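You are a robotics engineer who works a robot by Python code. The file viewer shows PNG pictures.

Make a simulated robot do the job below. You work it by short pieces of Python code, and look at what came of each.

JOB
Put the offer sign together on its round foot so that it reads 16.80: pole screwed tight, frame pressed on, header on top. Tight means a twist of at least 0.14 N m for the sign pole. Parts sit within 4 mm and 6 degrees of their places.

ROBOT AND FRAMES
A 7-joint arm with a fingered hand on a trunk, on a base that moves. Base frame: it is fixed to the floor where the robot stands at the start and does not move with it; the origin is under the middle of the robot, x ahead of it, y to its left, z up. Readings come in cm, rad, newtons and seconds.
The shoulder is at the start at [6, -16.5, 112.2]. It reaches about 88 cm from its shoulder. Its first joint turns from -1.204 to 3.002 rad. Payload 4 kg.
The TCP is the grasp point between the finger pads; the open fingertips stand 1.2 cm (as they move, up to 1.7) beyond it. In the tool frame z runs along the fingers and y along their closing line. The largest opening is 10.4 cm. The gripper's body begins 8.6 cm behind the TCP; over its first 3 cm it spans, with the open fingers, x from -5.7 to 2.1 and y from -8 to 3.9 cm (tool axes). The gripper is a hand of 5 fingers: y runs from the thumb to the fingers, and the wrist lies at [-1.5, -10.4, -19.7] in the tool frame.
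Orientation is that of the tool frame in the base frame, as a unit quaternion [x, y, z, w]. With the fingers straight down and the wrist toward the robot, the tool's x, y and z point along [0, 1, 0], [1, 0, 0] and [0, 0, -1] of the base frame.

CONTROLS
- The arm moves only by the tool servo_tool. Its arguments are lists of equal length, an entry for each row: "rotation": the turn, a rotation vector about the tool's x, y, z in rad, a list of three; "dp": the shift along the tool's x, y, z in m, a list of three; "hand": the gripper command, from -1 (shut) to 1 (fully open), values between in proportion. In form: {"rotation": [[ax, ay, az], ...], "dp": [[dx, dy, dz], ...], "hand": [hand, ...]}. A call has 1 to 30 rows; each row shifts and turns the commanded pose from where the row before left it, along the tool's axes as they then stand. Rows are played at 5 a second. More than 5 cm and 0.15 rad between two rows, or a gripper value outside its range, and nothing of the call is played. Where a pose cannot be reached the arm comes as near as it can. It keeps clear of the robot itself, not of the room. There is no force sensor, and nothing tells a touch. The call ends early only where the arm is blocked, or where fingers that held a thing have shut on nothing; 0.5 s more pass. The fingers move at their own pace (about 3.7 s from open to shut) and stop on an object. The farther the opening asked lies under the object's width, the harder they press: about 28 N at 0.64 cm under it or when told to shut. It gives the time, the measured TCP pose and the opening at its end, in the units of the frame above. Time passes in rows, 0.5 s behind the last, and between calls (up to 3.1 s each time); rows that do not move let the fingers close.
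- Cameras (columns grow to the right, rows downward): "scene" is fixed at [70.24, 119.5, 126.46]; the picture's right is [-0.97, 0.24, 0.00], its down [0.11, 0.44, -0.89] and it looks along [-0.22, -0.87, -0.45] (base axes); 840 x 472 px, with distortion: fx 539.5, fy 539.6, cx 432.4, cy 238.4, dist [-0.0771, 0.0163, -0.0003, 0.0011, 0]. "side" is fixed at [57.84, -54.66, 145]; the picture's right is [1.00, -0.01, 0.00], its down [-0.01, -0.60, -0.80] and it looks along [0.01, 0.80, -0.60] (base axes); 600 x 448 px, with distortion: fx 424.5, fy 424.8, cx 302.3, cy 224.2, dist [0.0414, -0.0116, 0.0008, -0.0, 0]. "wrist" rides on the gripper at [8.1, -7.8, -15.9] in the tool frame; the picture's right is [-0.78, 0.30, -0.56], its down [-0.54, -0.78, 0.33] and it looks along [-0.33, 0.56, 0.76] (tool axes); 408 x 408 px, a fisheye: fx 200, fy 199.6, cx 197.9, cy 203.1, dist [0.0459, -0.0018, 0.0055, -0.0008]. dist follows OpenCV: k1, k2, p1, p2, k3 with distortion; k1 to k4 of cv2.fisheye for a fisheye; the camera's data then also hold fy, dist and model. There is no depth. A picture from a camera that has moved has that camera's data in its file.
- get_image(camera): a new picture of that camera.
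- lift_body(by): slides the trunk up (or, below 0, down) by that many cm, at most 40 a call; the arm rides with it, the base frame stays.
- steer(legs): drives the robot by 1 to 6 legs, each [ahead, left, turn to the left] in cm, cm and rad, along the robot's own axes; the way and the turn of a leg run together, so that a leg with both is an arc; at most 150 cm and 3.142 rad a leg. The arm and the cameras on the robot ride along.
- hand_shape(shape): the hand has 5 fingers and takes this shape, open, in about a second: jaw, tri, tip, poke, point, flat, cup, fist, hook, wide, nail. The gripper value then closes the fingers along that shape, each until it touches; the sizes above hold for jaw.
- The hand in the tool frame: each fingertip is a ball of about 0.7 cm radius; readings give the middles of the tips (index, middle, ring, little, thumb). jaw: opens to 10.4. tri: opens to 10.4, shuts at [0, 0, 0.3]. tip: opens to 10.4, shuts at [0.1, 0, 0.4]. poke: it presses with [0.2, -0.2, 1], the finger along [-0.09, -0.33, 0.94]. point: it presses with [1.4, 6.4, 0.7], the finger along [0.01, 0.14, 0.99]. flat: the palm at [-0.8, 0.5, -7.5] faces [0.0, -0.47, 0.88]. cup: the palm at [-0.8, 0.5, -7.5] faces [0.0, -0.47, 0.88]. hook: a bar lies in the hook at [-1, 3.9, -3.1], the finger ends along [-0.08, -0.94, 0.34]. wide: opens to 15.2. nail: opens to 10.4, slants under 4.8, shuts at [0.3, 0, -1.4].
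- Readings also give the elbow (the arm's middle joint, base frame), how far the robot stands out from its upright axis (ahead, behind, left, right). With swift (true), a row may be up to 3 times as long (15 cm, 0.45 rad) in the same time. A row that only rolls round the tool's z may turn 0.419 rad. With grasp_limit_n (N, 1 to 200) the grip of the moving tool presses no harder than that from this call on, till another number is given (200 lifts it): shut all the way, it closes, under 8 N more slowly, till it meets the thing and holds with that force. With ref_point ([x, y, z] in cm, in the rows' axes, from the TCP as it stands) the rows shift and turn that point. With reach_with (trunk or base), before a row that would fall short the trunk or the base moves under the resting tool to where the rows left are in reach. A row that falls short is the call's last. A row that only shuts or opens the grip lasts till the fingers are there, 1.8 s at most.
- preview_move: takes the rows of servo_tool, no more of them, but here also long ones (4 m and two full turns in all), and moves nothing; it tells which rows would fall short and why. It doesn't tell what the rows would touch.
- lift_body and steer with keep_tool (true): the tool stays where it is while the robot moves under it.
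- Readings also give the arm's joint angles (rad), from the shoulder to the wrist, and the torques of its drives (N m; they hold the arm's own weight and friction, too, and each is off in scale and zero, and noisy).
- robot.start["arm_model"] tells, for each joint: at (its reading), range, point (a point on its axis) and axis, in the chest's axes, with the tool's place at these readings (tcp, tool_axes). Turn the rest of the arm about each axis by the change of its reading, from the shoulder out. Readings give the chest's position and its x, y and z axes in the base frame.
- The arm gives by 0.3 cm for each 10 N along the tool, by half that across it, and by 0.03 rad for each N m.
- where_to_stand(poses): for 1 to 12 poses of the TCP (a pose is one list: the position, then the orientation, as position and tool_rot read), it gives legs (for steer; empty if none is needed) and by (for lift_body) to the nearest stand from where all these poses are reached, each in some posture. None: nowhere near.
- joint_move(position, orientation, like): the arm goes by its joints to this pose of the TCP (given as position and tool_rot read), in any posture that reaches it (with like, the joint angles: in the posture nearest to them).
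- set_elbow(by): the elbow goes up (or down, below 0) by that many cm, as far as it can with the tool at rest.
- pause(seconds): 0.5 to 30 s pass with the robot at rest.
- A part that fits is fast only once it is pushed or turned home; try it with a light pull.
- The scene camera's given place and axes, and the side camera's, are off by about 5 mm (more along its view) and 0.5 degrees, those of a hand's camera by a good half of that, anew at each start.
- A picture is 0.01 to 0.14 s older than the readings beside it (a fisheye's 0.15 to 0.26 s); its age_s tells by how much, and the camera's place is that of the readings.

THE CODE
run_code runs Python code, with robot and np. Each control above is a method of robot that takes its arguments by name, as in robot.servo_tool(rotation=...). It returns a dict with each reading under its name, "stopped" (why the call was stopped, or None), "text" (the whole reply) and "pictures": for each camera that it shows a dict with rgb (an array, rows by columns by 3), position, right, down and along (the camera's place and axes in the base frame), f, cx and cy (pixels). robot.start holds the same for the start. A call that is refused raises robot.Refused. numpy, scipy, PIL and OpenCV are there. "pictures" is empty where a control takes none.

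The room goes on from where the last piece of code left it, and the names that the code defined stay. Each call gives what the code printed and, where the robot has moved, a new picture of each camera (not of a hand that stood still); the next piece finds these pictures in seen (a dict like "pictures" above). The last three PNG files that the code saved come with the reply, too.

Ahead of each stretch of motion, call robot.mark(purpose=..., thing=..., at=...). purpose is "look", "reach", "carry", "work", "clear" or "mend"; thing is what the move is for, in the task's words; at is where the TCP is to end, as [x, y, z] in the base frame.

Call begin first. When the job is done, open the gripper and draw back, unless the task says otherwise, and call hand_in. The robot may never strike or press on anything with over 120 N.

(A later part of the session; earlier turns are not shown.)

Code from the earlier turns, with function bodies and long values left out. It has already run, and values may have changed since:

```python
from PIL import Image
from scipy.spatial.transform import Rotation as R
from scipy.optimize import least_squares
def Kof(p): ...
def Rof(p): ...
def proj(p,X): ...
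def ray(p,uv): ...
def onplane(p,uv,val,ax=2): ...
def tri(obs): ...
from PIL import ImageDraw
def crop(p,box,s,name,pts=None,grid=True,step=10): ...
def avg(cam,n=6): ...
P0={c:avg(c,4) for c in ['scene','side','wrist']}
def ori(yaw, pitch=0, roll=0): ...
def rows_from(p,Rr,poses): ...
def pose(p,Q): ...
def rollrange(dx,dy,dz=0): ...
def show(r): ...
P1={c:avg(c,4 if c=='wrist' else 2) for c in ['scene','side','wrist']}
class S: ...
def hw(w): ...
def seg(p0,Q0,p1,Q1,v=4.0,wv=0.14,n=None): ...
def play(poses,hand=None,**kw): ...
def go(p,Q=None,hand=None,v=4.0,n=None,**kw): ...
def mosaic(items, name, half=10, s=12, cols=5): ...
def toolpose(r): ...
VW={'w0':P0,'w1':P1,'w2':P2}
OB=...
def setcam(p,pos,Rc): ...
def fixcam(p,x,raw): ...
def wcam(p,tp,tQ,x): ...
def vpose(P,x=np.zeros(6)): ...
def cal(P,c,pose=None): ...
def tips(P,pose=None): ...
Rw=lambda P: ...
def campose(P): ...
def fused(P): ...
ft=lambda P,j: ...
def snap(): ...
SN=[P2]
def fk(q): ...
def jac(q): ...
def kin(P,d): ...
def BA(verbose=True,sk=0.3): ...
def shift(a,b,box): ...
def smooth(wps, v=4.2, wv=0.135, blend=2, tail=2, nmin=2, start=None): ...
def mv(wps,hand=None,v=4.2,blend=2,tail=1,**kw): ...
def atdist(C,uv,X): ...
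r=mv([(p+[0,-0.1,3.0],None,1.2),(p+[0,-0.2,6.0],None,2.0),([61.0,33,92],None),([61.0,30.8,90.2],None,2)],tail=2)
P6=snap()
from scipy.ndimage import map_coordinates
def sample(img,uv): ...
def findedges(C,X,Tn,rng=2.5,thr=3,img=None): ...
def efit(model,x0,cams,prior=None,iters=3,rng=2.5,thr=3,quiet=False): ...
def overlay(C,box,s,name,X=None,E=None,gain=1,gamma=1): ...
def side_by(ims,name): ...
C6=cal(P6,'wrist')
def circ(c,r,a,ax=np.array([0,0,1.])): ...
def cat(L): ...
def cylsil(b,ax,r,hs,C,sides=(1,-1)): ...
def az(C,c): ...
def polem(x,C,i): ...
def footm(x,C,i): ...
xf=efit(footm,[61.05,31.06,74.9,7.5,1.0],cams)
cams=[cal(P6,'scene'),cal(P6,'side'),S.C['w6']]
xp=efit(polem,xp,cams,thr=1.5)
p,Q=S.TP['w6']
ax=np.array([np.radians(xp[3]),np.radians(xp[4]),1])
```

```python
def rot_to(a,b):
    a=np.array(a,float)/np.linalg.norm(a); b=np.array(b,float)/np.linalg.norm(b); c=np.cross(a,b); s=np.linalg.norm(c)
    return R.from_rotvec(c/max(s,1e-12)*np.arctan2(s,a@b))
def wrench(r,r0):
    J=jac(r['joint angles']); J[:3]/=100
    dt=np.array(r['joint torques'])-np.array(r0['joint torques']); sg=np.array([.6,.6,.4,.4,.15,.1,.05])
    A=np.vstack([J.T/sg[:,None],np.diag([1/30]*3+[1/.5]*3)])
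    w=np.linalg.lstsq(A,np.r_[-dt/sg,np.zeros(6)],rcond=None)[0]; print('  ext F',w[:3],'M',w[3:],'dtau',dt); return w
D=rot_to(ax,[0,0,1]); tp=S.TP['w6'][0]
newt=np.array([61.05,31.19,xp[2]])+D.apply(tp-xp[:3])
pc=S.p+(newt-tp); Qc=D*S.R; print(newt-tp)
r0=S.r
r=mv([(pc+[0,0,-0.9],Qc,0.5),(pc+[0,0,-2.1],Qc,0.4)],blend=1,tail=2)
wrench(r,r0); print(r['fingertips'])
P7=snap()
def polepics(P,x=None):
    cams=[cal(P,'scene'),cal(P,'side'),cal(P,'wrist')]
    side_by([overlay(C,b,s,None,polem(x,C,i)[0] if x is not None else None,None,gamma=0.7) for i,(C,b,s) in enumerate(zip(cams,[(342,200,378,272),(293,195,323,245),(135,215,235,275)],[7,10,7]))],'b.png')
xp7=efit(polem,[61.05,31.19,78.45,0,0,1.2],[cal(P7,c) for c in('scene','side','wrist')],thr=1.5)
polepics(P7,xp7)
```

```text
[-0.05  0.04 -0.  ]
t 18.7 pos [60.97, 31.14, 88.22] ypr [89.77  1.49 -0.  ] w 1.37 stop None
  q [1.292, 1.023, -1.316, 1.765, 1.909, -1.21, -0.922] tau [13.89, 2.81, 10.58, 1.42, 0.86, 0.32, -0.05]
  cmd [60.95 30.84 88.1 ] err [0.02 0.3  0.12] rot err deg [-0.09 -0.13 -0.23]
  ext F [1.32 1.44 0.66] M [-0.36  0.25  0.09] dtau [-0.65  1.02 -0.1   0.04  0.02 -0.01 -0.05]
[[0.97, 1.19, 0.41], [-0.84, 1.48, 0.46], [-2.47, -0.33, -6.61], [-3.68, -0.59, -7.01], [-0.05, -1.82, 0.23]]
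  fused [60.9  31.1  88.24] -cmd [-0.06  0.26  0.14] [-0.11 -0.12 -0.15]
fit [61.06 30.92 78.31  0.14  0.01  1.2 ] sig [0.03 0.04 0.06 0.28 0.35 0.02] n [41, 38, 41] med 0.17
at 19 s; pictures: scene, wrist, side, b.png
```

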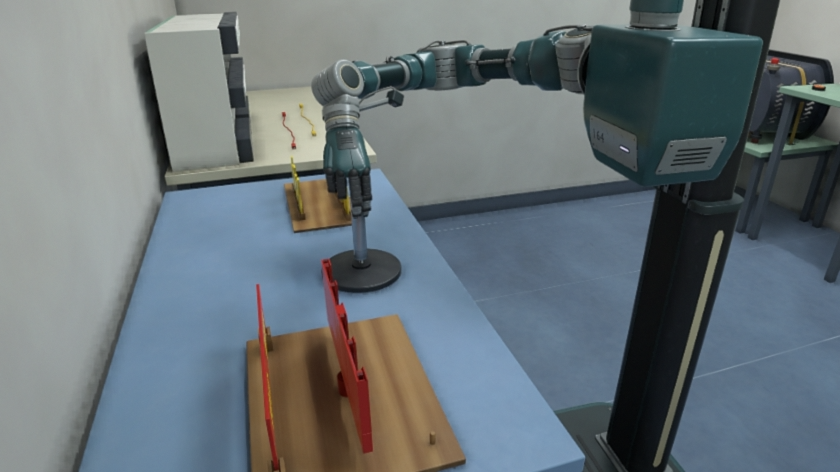

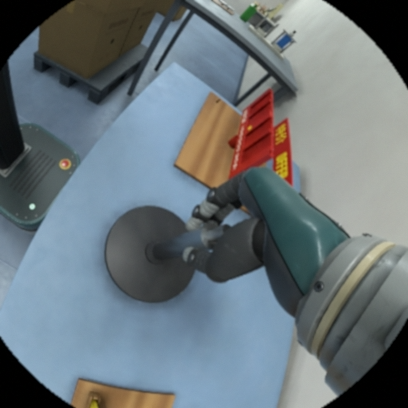

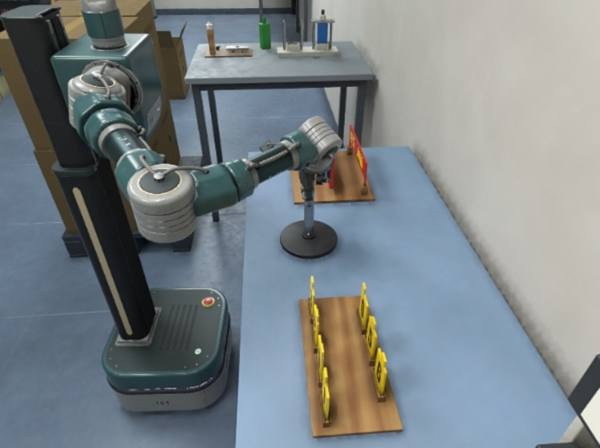

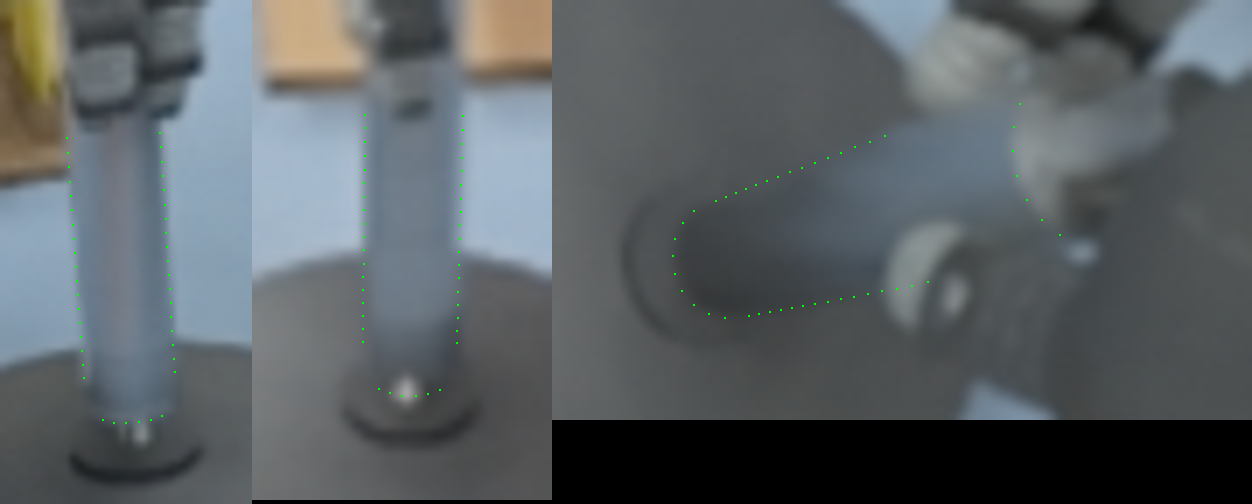

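```python
r0=S.r
r=mv([(S.p+[0,0.15,-0.2],None),(S.p+[0,0.15,-0.65],None,0.25)],blend=1,tail=1)
wrench(r,r0); print(r['fingertips'])
P8=snap()
xp8=efit(polem,[61.05,31.19,77.8,0,0,1.2],[cal(P8,c) for c in('scene','side','wrist')],thr=1.5)
polepics(P8)
```

```text
t 19.8 pos [60.86, 31.18, 87.61] ypr [89.77  1.49 -0.12] w 1.35 stop None
  q [1.281, 1.021, -1.318, 1.765, 1.901, -1.199, -0.923] tau [11.96, 2.05, 9.18, 2.28, 1.43, 0.16, 0.09]
  cmd [60.95 30.99 87.45] err [-0.09  0.19  0.16] rot err deg [-0.09 -0.25 -0.23]
  ext F [ 2.35 -1.8   3.01] M [-0.26 -0.02  0.06] dtau [-1.93 -0.76 -1.4   0.86  0.57 -0.16  0.14]
[[1.01, 1.12, 0.28], [-0.81, 1.58, 0.38], [-2.47, -0.33, -6.61], [-3.68, -0.59, -7.01], [-0.01, -1.84, 0.32]]
  fused [60.92 31.14 87.66] -cmd [-0.04  0.15  0.21] [-0.13 -0.16 -0.19]
fit [61.09 30.93 77.72 -0.32  0.06  1.21] sig [0.03 0.05 0.05 0.26 0.37 0.02] n [41, 42, 41] med 0.17
at 20 s; pictures: scene, wrist, side, b.png
```

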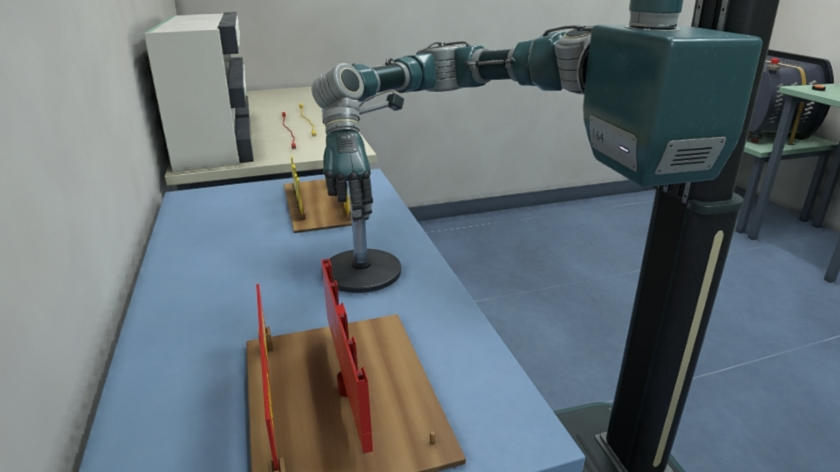

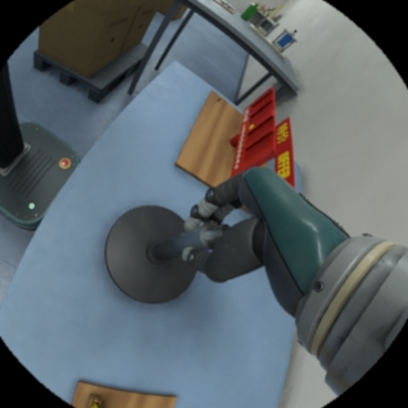

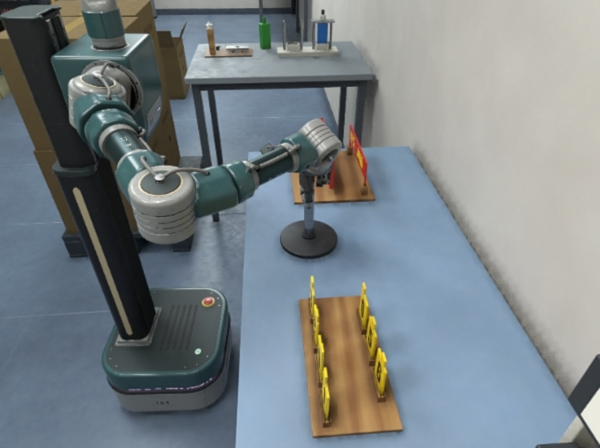

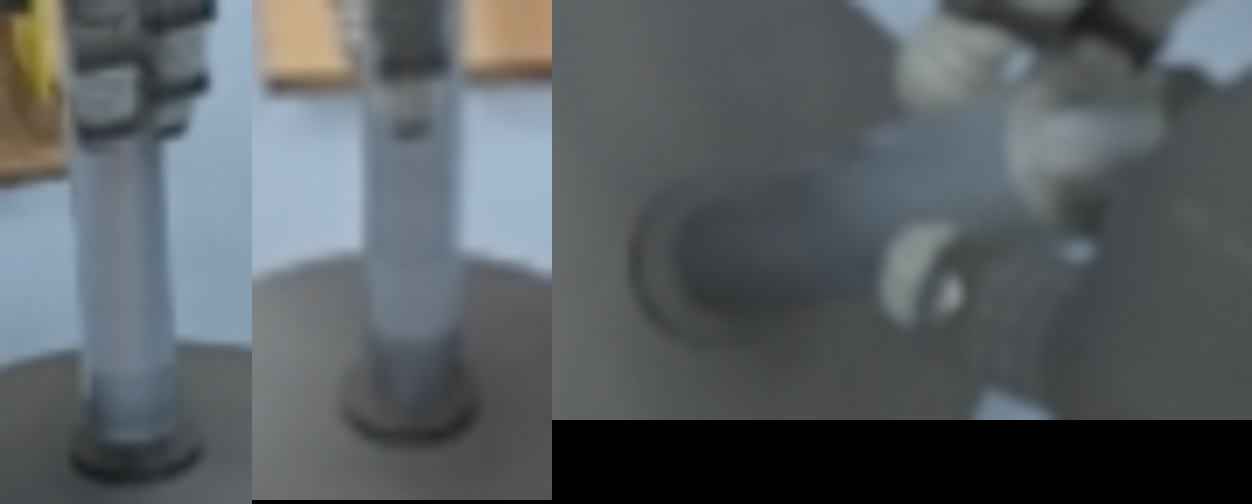

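```python
def footfit(P,cs=('scene','side','wrist')):
    for c in cs: efit(lambda x,C,i:footm(np.r_[x[:2],xf[2],x[2],xf[4]],C,i),xf[[0,1,3]],[cal(P,c)])
for P in (P6,P7,P8): footfit(P); print(P['r']['chest position'],P['r']['chest axes'][2],P['r']['robot x, y, heading'])
p,Q=P8['pose']; print(Q.inv().apply(xp8[:3]+[0,0,9.6]-p))
def screw_poses(c,ang,dz,step=0.25,start=None):
    p0,Q0=start or (S.p,S.R); n=int(np.ceil(abs(np.radians(ang))/step))+1
    w=np.ones(n); w[0]=w[-1]=0.5; f=np.cumsum(w)/w.sum(); out=[]
    c=np.array([c[0],c[1],p0[2]])
    for t in f:
        D=R.from_euler('z',ang*t,degrees=True); out.append((c+D.apply(p0-c)+[0,0,dz*t],D*Q0))
    return out
ps=screw_poses(S.p+[0.1,-0.15,0],-200,-0.15,step=0.14)
rot,dp=rows_from(S.p,S.R,ps); print(len(ps),robot.preview_move(rotation=rot,dp=dp,hand=[-1]*len(dp))['text'][:200])
```

```text
fit [61.07 31.19  7.46] sig [0.05 0.04 0.04] n [46] med 0.1
fit [61.09 31.19  7.43] sig [0.04 0.04 0.03] n [48] med 0.06
fit [61.06 31.29  7.47] sig [0.03 0.03 0.02] n [43] med 0.13
[12.16, 45.67, 112.08] [0.0026, -0.0031, 1.0] [11.75, 46.15, 0.007]
fit [61.07 31.19  7.46] sig [0.05 0.05 0.04] n [45] med 0.08
fit [61.08 31.18  7.42] sig [0.04 0.05 0.03] n [46] med 0.06
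fit [60.99 30.97  7.42] sig [0.03 0.03 0.02] n [43] med 0.12
[12.16, 45.66, 112.08] [0.0026, -0.0031, 1.0] [11.75, 46.15, 0.007]
fit [61.07 31.18  7.46] sig [0.05 0.04 0.04] n [43] med 0.08
fit [61.09 31.18  7.42] sig [0.04 0.05 0.03] n [48] med 0.06
fit [61.02 30.9   7.41] sig [0.03 0.03 0.02] n [41] med 0.13
[12.21, 45.63, 112.08] [0.003, -0.0034, 1.0] [11.76, 46.15, 0.007]
[-0.18 -0.2   0.35]
26 every row is in reach
fingertips at the last pose, as now bent (base frame): [[61.6, 29.6, 86.9], [59.8, 29.8, 86.9], [58.7, 32.1, 93.9], [57.7, 32.7, 94.3], [61.6, 32.7, 87.0]]
at 20 s; pictures: scene, wrist, side
```

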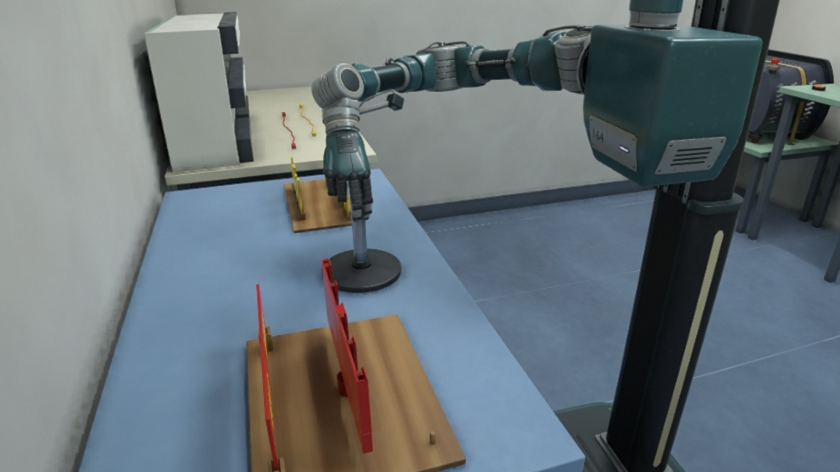

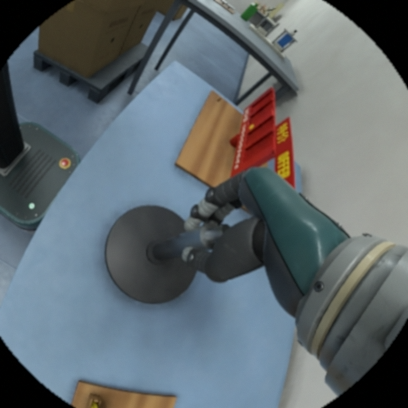

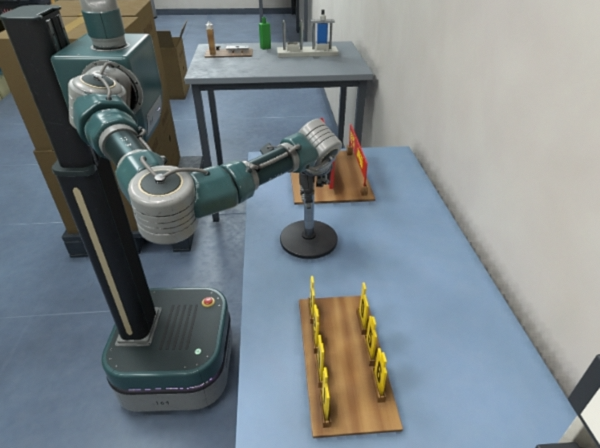

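```python
robot.mark(purpose='work',thing='sign pole',at=[61.05,31.19,87.4])
AX=np.array([61.07,30.77])
r=play(screw_poses(AX,-200,-0.15,step=0.14)+[screw_poses(AX,-200,-0.15,step=0.14)[-1]])
print(r['fingertips'],r['elbow'])
P9=snap()
xp9=efit(polem,[61.05,31.19,77.6,0,0,1.2],[cal(P9,c) for c in('scene','side','wrist')],thr=1.5)
footfit(P9)
polepics(P9)
```

```text
t 26.2 pos [61.17, 30.96, 87.66] ypr [-109.7     1.39   -0.01] w 1.38 stop None
  q [1.567, 0.571, -1.724, 1.7, 1.487, -2.035, 3.046] tau [12.86, 1.59, 5.79, 1.1, 1.49, -1.08, -0.27]
  cmd [61.1  30.52 87.3 ] err [0.07 0.44 0.36] rot err deg [0.04 0.13 0.3 ]
[[0.81, 1.24, 0.44], [-0.88, 1.46, 0.34], [-2.47, -0.33, -6.61], [-3.68, -0.59, -7.01], [0.1, -1.79, 0.25]] [47.77, 13.11, 112.57]
  fused [61.23 30.93 87.56] -cmd [0.13 0.41 0.26] [0.06 0.13 0.3 ]
fit [61.07 31.05 77.48 -0.04  0.11  1.22] sig [0.03 0.03 0.08 0.29 0.32 0.01] n [38, 40, 43] med 0.16
fit [61.08 31.18  7.47] sig [0.05 0.05 0.04] n [42] med 0.07
fit [61.08 31.19  7.42] sig [0.04 0.05 0.03] n [46] med 0.04
fit [61.22 31.14  7.45] sig [0.03 0.03 0.02] n [39] med 0.14
at 26 s; pictures: scene, wrist, side, b.png
```

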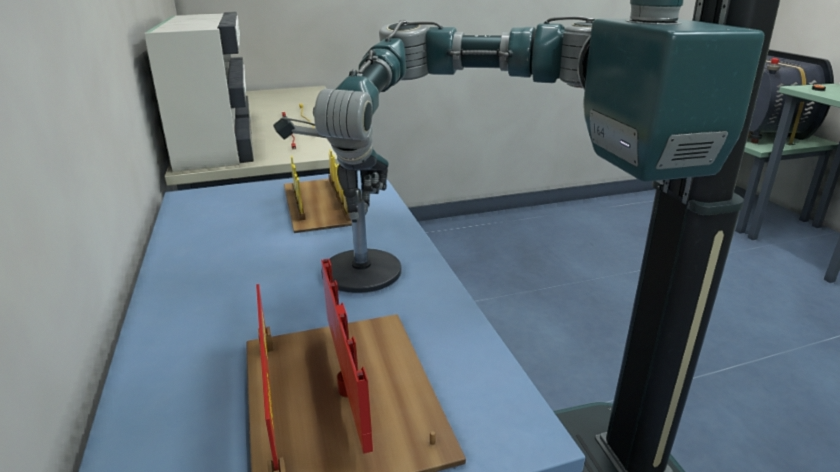

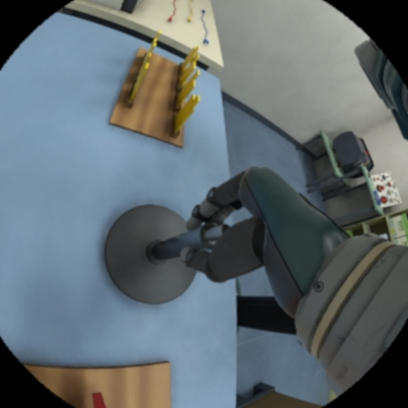

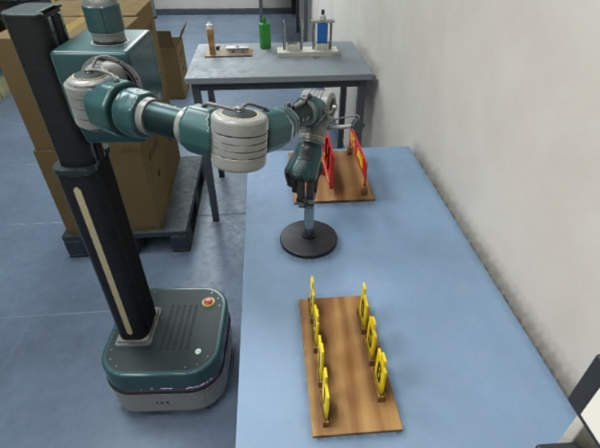

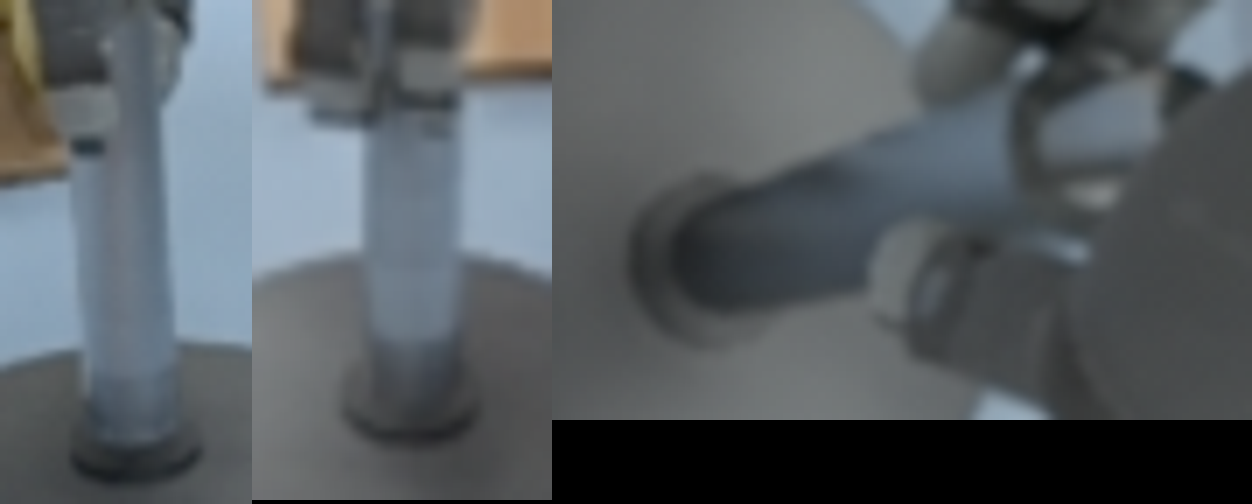

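```python
r0=S.r
r=play([(S.p,S.R)],hand=hw(4.2)); wrench(r0,r); print(r['fingertips'])
P10=snap()
def gapprof(P):
    a=P['scene']['rgb'][254:271,358:364].mean((1,2)); return a/P['scene']['rgb'][272:280,352:370].mean()
for P in (P0,P7,P8,P9,P10): print(np.round(gapprof(P),2))
```

```text
t 28.4 pos [61.2, 30.83, 87.21] ypr [-109.81    1.49   -0.14] w 4.18 stop None
  q [1.429, 0.567, -1.665, 1.674, 1.372, -2.033, 3.039] tau [16.38, 0.78, 8.29, 0.86, -0.01, -0.56, -0.02]
  cmd [61.1  30.52 87.3 ] err [ 0.1   0.31 -0.09] rot err deg [0.18 0.23 0.19]
  ext F [4.92 1.95 4.46] M [-0.08 -0.54  0.25] dtau [-3.52  0.81 -2.5   0.24  1.5  -0.52 -0.25]
[[0.87, 2.82, 0.5], [-0.84, 2.83, 0.34], [-2.49, -0.66, -5.62], [-3.68, -0.79, -6.27], [-0.08, -2.92, 0.34]]
  fused [61.19 30.82 87.31] -cmd [0.09 0.29 0.01] [0.17 0.2  0.19]
[1.26 1.45 1.67 1.78 1.75 1.71 1.65 1.61 1.51 1.03 0.82 0.81 0.75 0.45
 0.32 0.63 0.86]
[1.41 1.35 1.29 1.24 1.26 1.3  1.19 1.13 1.07 0.74 0.59 0.58 0.53 0.37
 0.35 0.64 0.84]
[1.39 1.37 1.32 1.24 1.16 1.07 1.01 1.08 1.08 0.66 0.45 0.44 0.41 0.32
 0.34 0.63 0.83]
[1.47 1.4  1.35 1.29 1.23 1.13 1.09 1.11 1.12 0.8  0.5  0.44 0.43 0.36
 0.38 0.64 0.83]
[1.46 1.38 1.33 1.27 1.21 1.14 1.1  1.11 1.13 0.79 0.51 0.46 0.42 0.36
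 0.39 0.64 0.82]
at 28 s; pictures: scene, wrist, side
```

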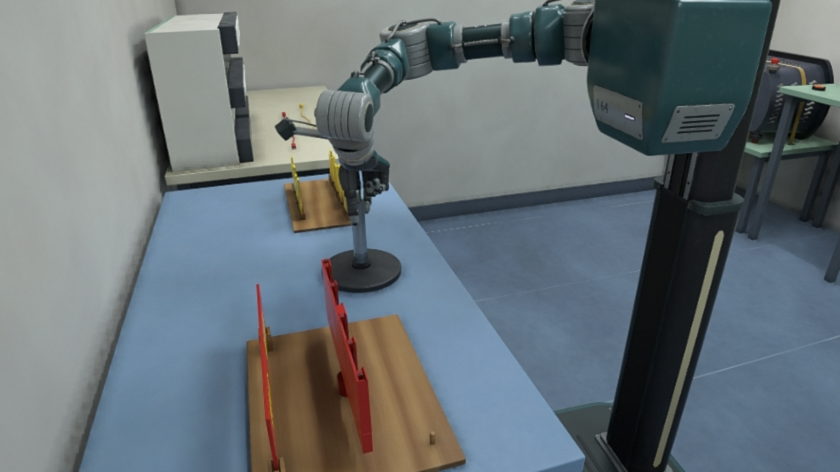

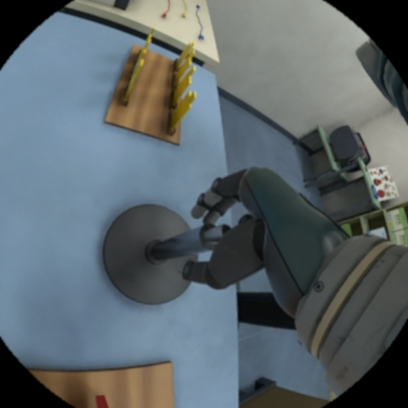

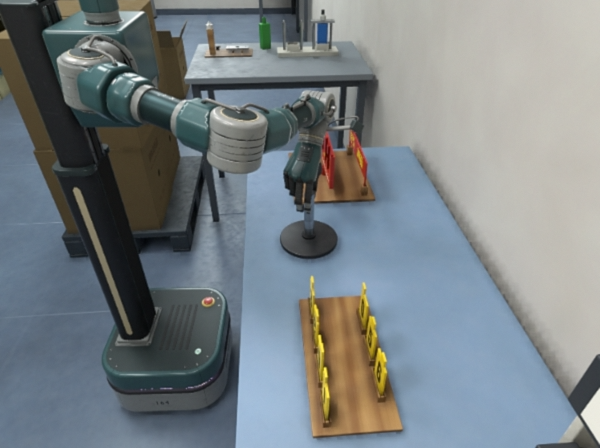

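```python
def roll_poses(ang,step=0.33,start=None):
    p0,Q0=start or (S.p,S.R); n=int(np.ceil(abs(np.radians(ang))/step))+1
    w=np.ones(n); w[0]=w[-1]=0.5; f=np.cumsum(w)/w.sum()
    return [(p0.copy(),Q0*R.from_rotvec([0,0,-np.radians(ang)*t])) for t in f]
def prev(ps):
    rot,dp=rows_from(S.p,S.R,ps); t=robot.preview_move(rotation=rot,dp=dp,hand=[S.h]*len(dp))['text'].split('\n')[0]
    print(len(ps),t[:250]); return t.startswith('every')
print(np.mean([(P['pose'][1]*P['cmd'][1].inv()).as_rotvec(degrees=True) for P in SN],0))
first=(np.array([AX[0],AX[1],87.3]),ori(-104))
ps=[first]+roll_poses(274,start=first)
if prev(ps):
    r=play(ps+[ps[-1]]*2); print(r['elbow'],r['chest position'])
    P11=snap(); footfit(P11); print(np.round(gapprof(P11),2))
    polepics(P11)
```

```text
[-0.09 -0.02 -0.06]
17 every row is in reach
t 32.8 pos [60.93, 31.08, 87.19] ypr [170.02   0.09   0.07] w 4.18 stop None
  q [1.566, 0.639, -1.726, 1.377, 2.108, -1.808, -2.201] tau [16.63, -0.49, 8.73, 0.08, 0.83, -0.38, -0.08]
  cmd [61.07 30.77 87.3 ] err [-0.14  0.31 -0.11] rot err deg [-0.09 -0.07  0.02]
[46.83, 10.97, 112.27] [12.23, 45.68, 112.69]
  fused [60.91 31.07 87.26] -cmd [-0.16  0.3  -0.04] [-0.02 -0.03 -0.02]
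fit [61.08 31.18  7.46] sig [0.05 0.05 0.04] n [43] med 0.08
fit [61.07 31.18  7.42] sig [0.04 0.05 0.03] n [47] med 0.05
fit [61.19 30.95  7.4 ] sig [0.03 0.03 0.02] n [42] med 0.17
[1.5  1.41 1.37 1.31 1.24 1.17 1.11 1.14 1.14 0.81 0.54 0.47 0.44 0.37
 0.4  0.65 0.84]
at 33 s; pictures: scene, wrist, side, b.png
```

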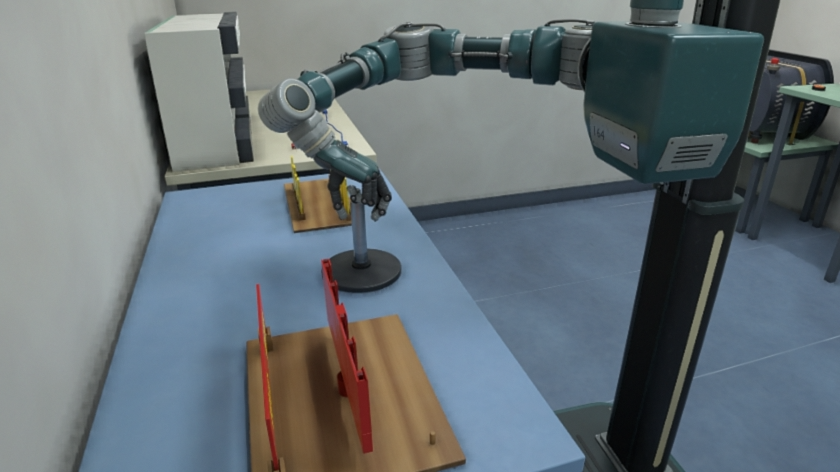

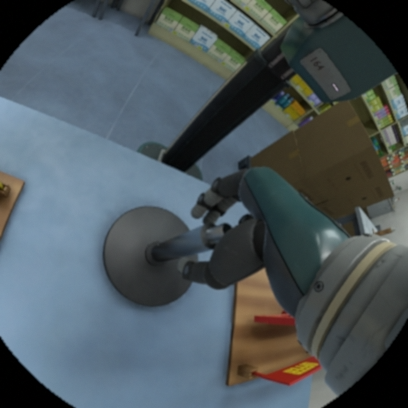

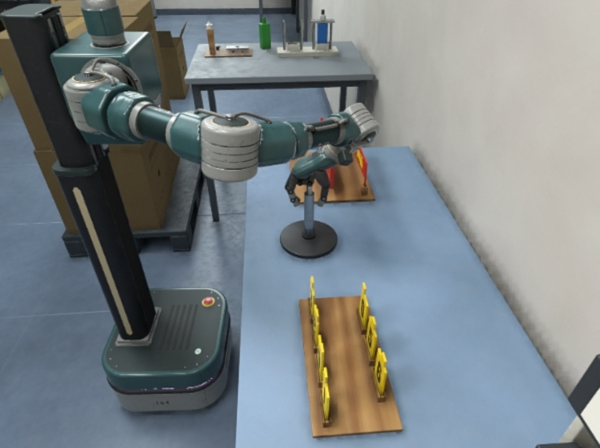

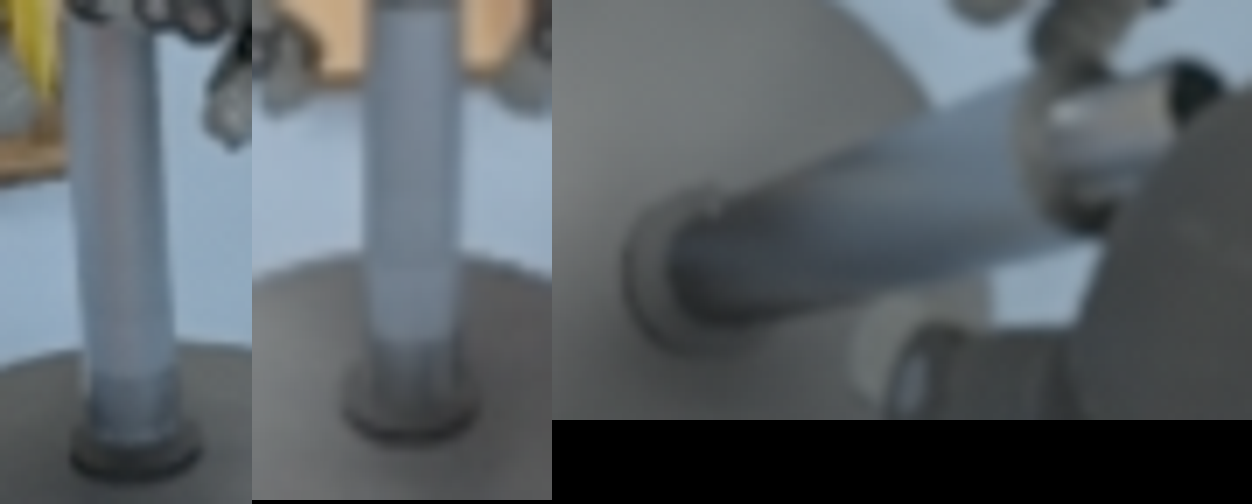

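```python
r=play([(S.p,S.R)],hand=-1,grasp_limit_n=10); print(r['fingertips'])
ps=roll_poses(-265,step=0.26)
r=play(ps+[ps[-1]]); print(r['fingertips'],r['chest position'])
P12=snap(); footfit(P12); print(np.round(gapprof(P12),2)); polepics(P12)
```

```text
t 34.7 pos [60.93, 31.06, 87.19] ypr [170.02   0.09   0.07] w 1.58 stop None
  q [1.566, 0.639, -1.726, 1.377, 2.108, -1.808, -2.201] tau [17.22, -0.04, 8.66, 0.46, 0.72, -0.22, -0.06]
  cmd [61.07 30.77 87.3 ] err [-0.14  0.29 -0.11] rot err deg [-0.09 -0.07  0.02]
[[0.9, 1.21, 0.4], [-0.89, 1.3, 0.35], [-2.46, -0.74, -5.97], [-3.6, -0.69, -6.6], [0.07, -1.98, 0.28]]
t 39.2 pos [61.05, 31.03, 87.24] ypr [-95.39   0.01   0.23] w 1.7 stop None
  q [1.831, 0.51, -2.061, 1.805, 1.555, -1.799, 2.896] tau [17.17, -0.72, 8.8, 0.51, 0.73, -0.81, -0.16]
  cmd [61.07 30.77 87.3 ] err [-0.02  0.26 -0.06] rot err deg [-0.01 -0.23 -0.39]
[[0.99, 1.42, 0.37], [-0.83, 1.21, 0.4], [-2.43, -0.52, -6.52], [-3.72, -0.48, -7.04], [0.22, -1.93, 0.33]] [12.34, 45.82, 112.22]
  fused [61.09 31.04 87.18] -cmd [ 0.02  0.27 -0.12] [ 0.01 -0.25 -0.42]
fit [61.07 31.18  7.46] sig [0.05 0.05 0.04] n [40] med 0.07
fit [61.07 31.18  7.42] sig [0.04 0.05 0.03] n [46] med 0.05
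fit [61.35 31.2   7.42] sig [0.03 0.03 0.02] n [41] med 0.12
[1.53 1.43 1.41 1.35 1.26 1.17 1.07 1.03 1.11 1.03 0.61 0.47 0.45 0.38
 0.4  0.65 0.83]
at 39 s; pictures: scene, wrist, side, b.png
```

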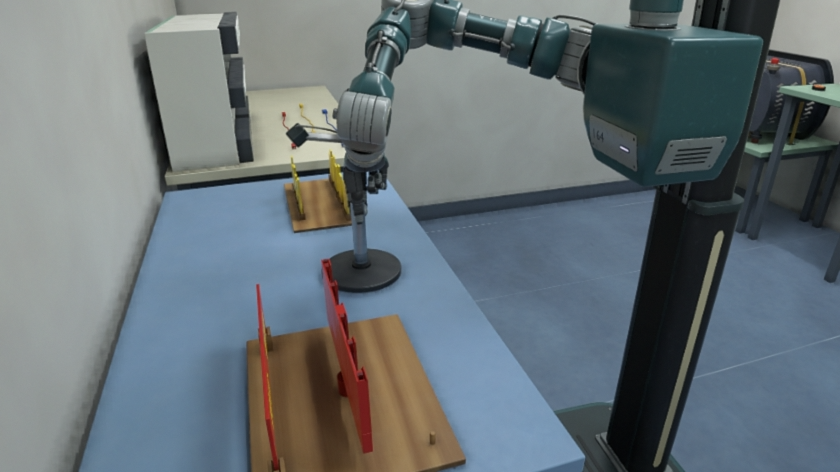

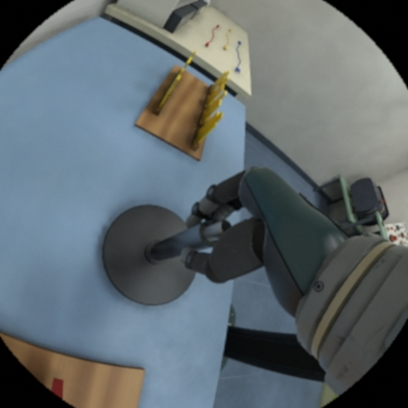

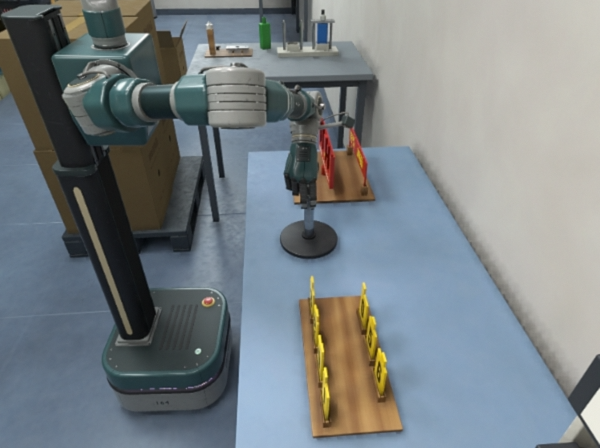

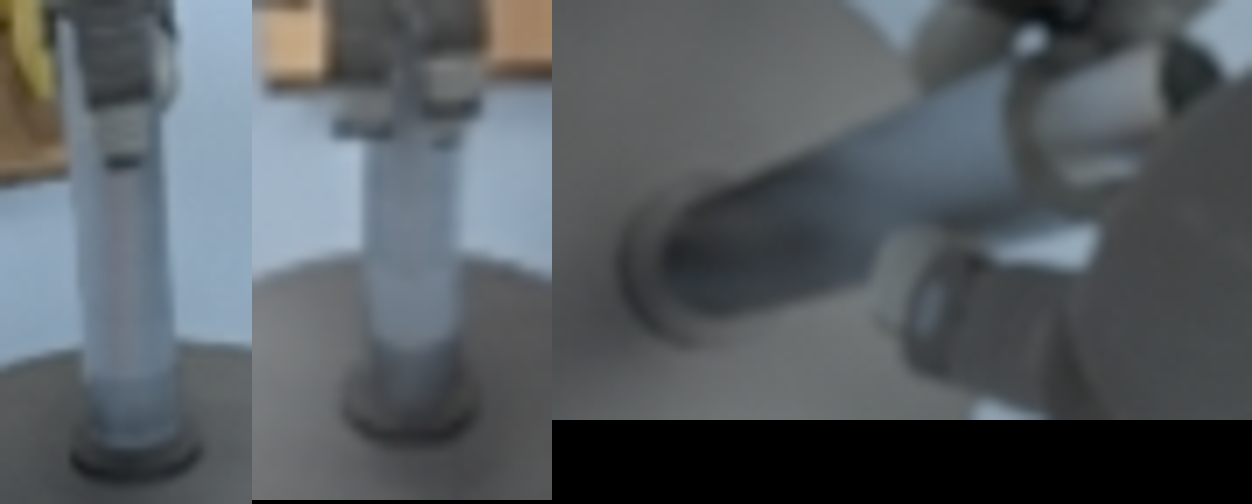

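```python
def edgev(P):
    a=gapprof(P)[7:13]; lo=gapprof(P)[12]; hi=a.max(); m=(lo+hi)/2; i=np.where(a>m)[0].max()
    return 261+i+(a[i]-m)/(a[i]-a[i+1])
print([round(edgev(P),2) for P in (P8,P9,P10,P11,P12)])
def rewind(ang=265,dz=0):
    r0=S.r
    r=play([(S.p,S.R)],hand=hw(4.0)); wrench(r0,r)
    ps=roll_poses(ang,step=0.36); r=play(ps)
def stroke(ang=-265,lim=10,close=True,step=0.26):
    ps=roll_poses(ang,step=step)
    r=play(([(S.p,S.R)] if close else [])+ps+[ps[-1]],hand=-1,grasp_limit_n=lim); print(r['fingertips'],r['chest position'])
    P=snap(); footfit(P,('scene','side')); print(np.round(gapprof(P),2),edgev(P)); return P
rewind(); P13=stroke(); polepics(P13)
```

```text
[np.float64(262.79), np.float64(263.08), np.float64(263.06), np.float64(263.08), np.float64(263.6)]
t 40.9 pos [60.92, 31.05, 87.32] ypr [-95.04  -0.11   0.01] w 4.08 stop None
  q [1.831, 0.51, -2.059, 1.803, 1.555, -1.803, 2.889] tau [15.78, -0.75, 7.68, -0.32, -0.14, -0.54, -0.05]
  cmd [61.07 30.77 87.3 ] err [-0.15  0.28  0.02] rot err deg [-0.11  0.   -0.04]
  ext F [ 3.66 -0.9  -5.01] M [-0.37 -0.09  0.07] dtau [ 1.39  0.03  1.12  0.83  0.87 -0.27 -0.11]
t 44.6 pos [60.91, 31.09, 87.32] ypr [170.18   0.06  -0.25] w 4.08 stop None
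  q [1.637, 0.632, -1.827, 1.382, 2.171, -1.768, -2.227] tau [17.49, -0.45, 7.99, 0.3, 0.71, -0.3, -0.11]
  cmd [61.07 30.77 87.3 ] err [-0.16  0.32  0.02] rot err deg [ 0.24 -0.1   0.18]
t 50.4 pos [61.1, 30.91, 87.35] ypr [-95.16   0.02   0.34] w 1.65 stop None
  q [1.81, 0.522, -2.03, 1.803, 1.532, -1.824, 2.89] tau [14.56, -2.51, 8.27, 0.93, 1.31, -0.39, -0.2]
  cmd [61.07 30.77 87.3 ] err [0.03 0.14 0.05] rot err deg [-0.01 -0.34 -0.16]
[[0.88, 1.29, 0.5], [-0.98, 1.37, 0.37], [-2.53, -0.58, -6.54], [-3.72, -0.52, -6.98], [0.15, -1.92, 0.39]] [12.31, 45.63, 112.36]
  fused [61.21 30.93 87.35] -cmd [0.14 0.16 0.05] [ 0.   -0.38 -0.2 ]
fit [61.07 31.17  7.47] sig [0.05 0.05 0.04] n [42] med 0.08
fit [61.07 31.18  7.42] sig [0.04 0.05 0.03] n [47] med 0.05
[1.58 1.43 1.39 1.31 1.22 1.13 1.05 0.99 1.05 1.07 0.72 0.48 0.43 0.38
 0.41 0.65 0.82] 263.92892156862746
at 50 s; pictures: scene, wrist, side, b.png
```

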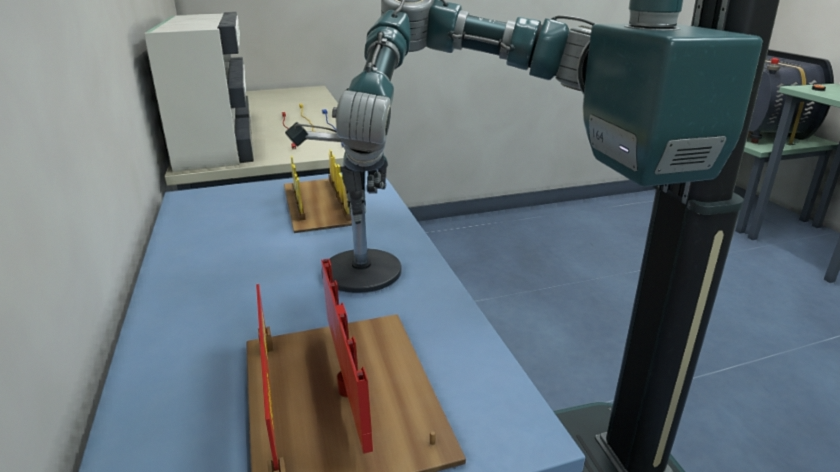

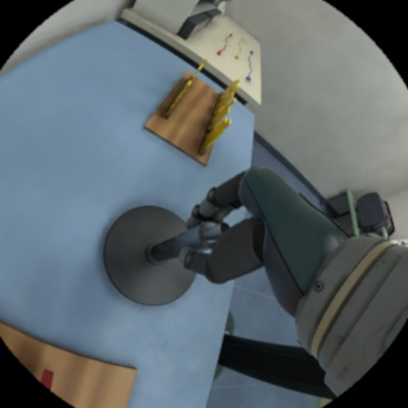

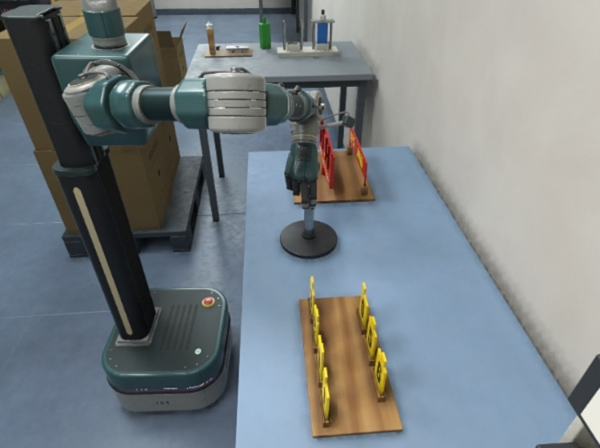

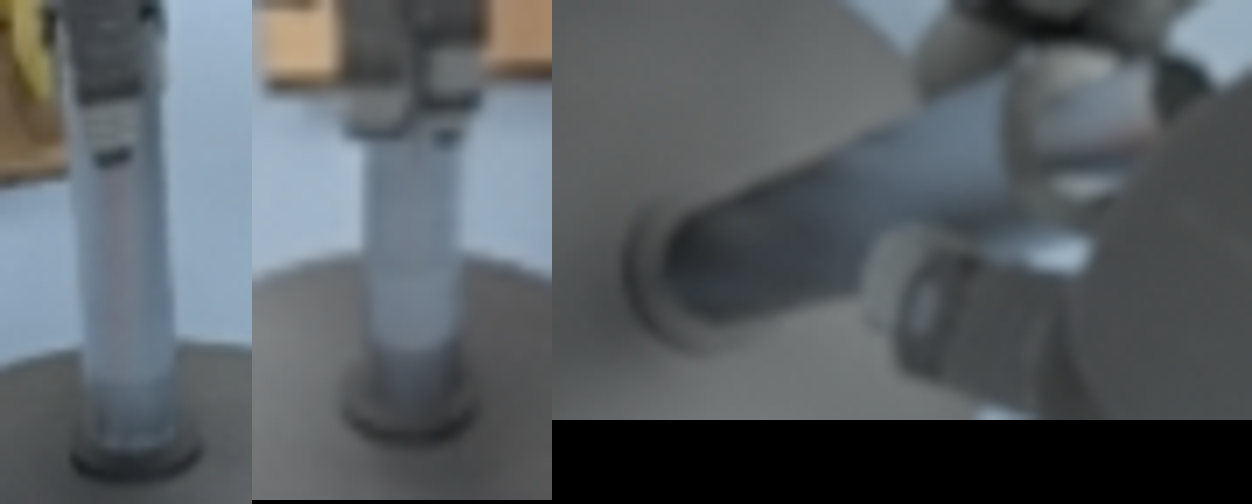

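```python
def stroke(ang=-265,lim=10,close=True,step=0.26):
    ps=roll_poses(ang,step=step)
    r=play(([(S.p,S.R)] if close else [])+ps+[ps[-1]]*2,hand=-1,grasp_limit_n=lim); print(r['fingertips'],r['chest position'])
    P=snap(); footfit(P,('scene','side')); print(np.round(gapprof(P),2),edgev(P)); return P
rewind(); P14=stroke(); polepics(P14)
```

```text
t 51.9 pos [60.96, 31.09, 87.33] ypr [-94.81   0.     0.  ] w 4.17 stop None
  q [1.806, 0.518, -2.03, 1.801, 1.536, -1.826, 2.885] tau [15.81, -0.79, 7.97, -0.23, -0.15, -0.55, -0.06]
  cmd [61.07 30.77 87.3 ] err [-0.11  0.32  0.03] rot err deg [0.   0.   0.19]
  ext F [ 3.93 -4.25  0.01] M [ 0.2  -0.33  0.31] dtau [-1.25 -1.72  0.3   1.16  1.46  0.16 -0.14]
t 55.8 pos [61.0, 31.05, 87.32] ypr [170.02  -0.01  -0.16] w 4.13 stop None
  q [1.611, 0.635, -1.784, 1.379, 2.149, -1.789, -2.217] tau [16.58, -0.4, 8.3, 0.07, 0.65, -0.29, -0.01]
  cmd [61.07 30.77 87.3 ] err [-0.07  0.28  0.02] rot err deg [ 0.16 -0.01  0.02]
t 61.6 pos [61.07, 31.03, 87.21] ypr [-95.39   0.13   0.22] w 1.73 stop None
  q [1.81, 0.52, -2.032, 1.803, 1.539, -1.822, 2.896] tau [15.01, -1.71, 7.86, 0.97, 1.41, -1.02, -0.25]
  cmd [61.07 30.77 87.3 ] err [ 0.    0.26 -0.09] rot err deg [ 0.1  -0.23 -0.39]
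[[0.93, 1.43, 0.5], [-0.89, 1.42, 0.31], [-2.54, -0.44, -6.62], [-3.74, -0.5, -7.06], [0.1, -1.73, 0.29]] [12.39, 45.79, 112.33]
  fused [61.07 31.02 87.31] -cmd [-0.    0.25  0.01] [ 0.12 -0.19 -0.39]
fit [61.07 31.18  7.47] sig [0.05 0.04 0.04] n [41] med 0.08
fit [61.07 31.18  7.42] sig [0.04 0.05 0.03] n [47] med 0.05
[1.64 1.4  1.32 1.31 1.24 1.15 1.06 0.96 0.92 1.01 0.91 0.62 0.54 0.42
 0.41 0.65 0.82] 264.486301369863
at 62 s; pictures: scene, wrist, side, b.png
```

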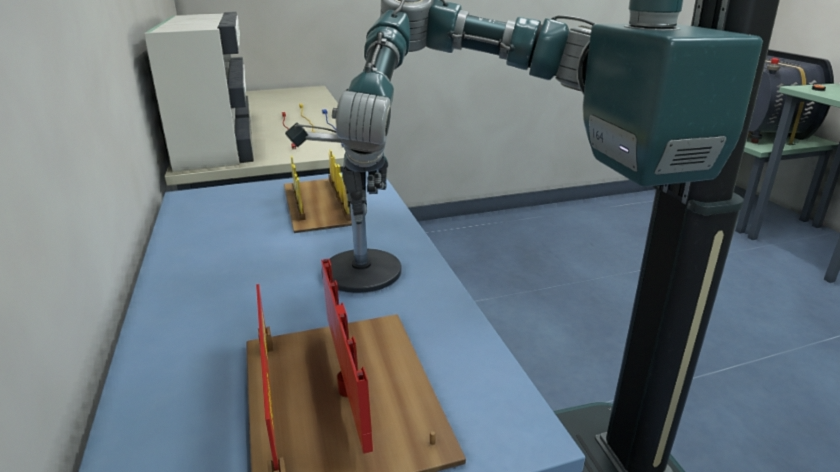

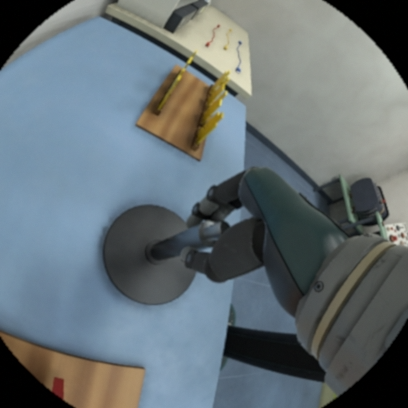

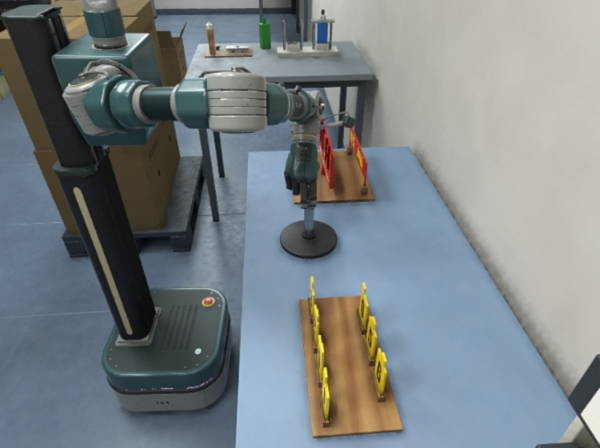

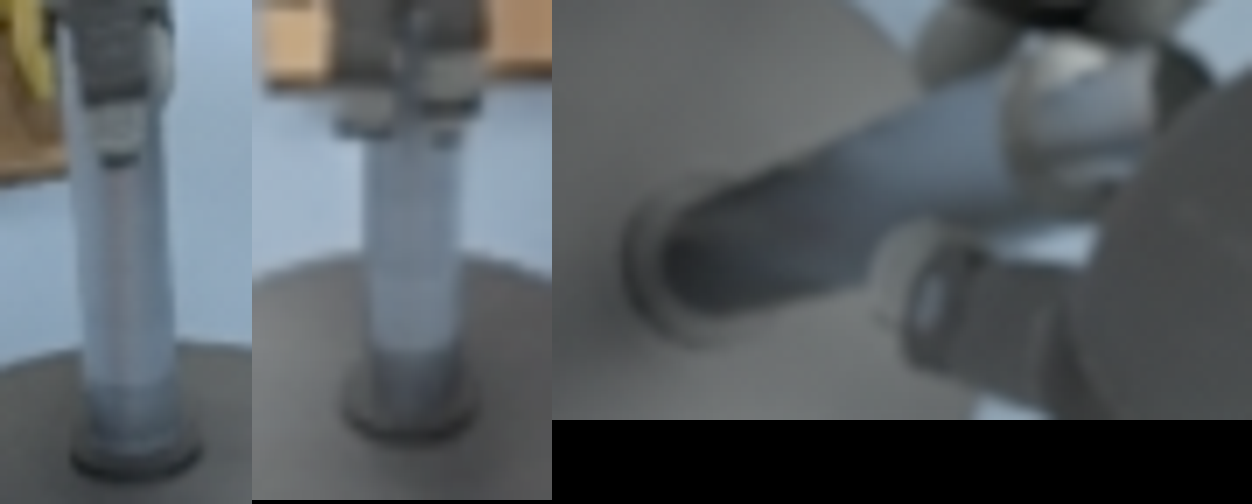

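```python
def topview(C,c=(61.06,31.18),z=76.33,half=8.5,N=300):
    g=np.linspace(-half,half,N); X,Y=np.meshgrid(g,g[::-1]); pts=np.c_[c[0]+X.ravel(),c[1]+Y.ravel(),np.full(N*N,z)]
    a=sample(C['rgb'].astype(float),proj(C,pts)).mean(1).reshape(N,N); rr=np.hypot(X,Y)
    return a/np.median(a[(rr>3)&(rr<7)])
def enh(a): return Image.fromarray(np.clip((a-0.65)*330,0,255).astype(np.uint8)).convert('RGB')
def footviews(Ps,name='a.png'):
    o=Image.new('RGB',(300*len(Ps),900))
    for i,P in enumerate(Ps):
        for j,c in enumerate(('scene','side','wrist')): o.paste(enh(topview(cal(P,c))),(300*i,300*j))
    o.save(name)
footviews([P1,P9,P12,P14])
```

```text
at 62 s; pictures: a.png
```

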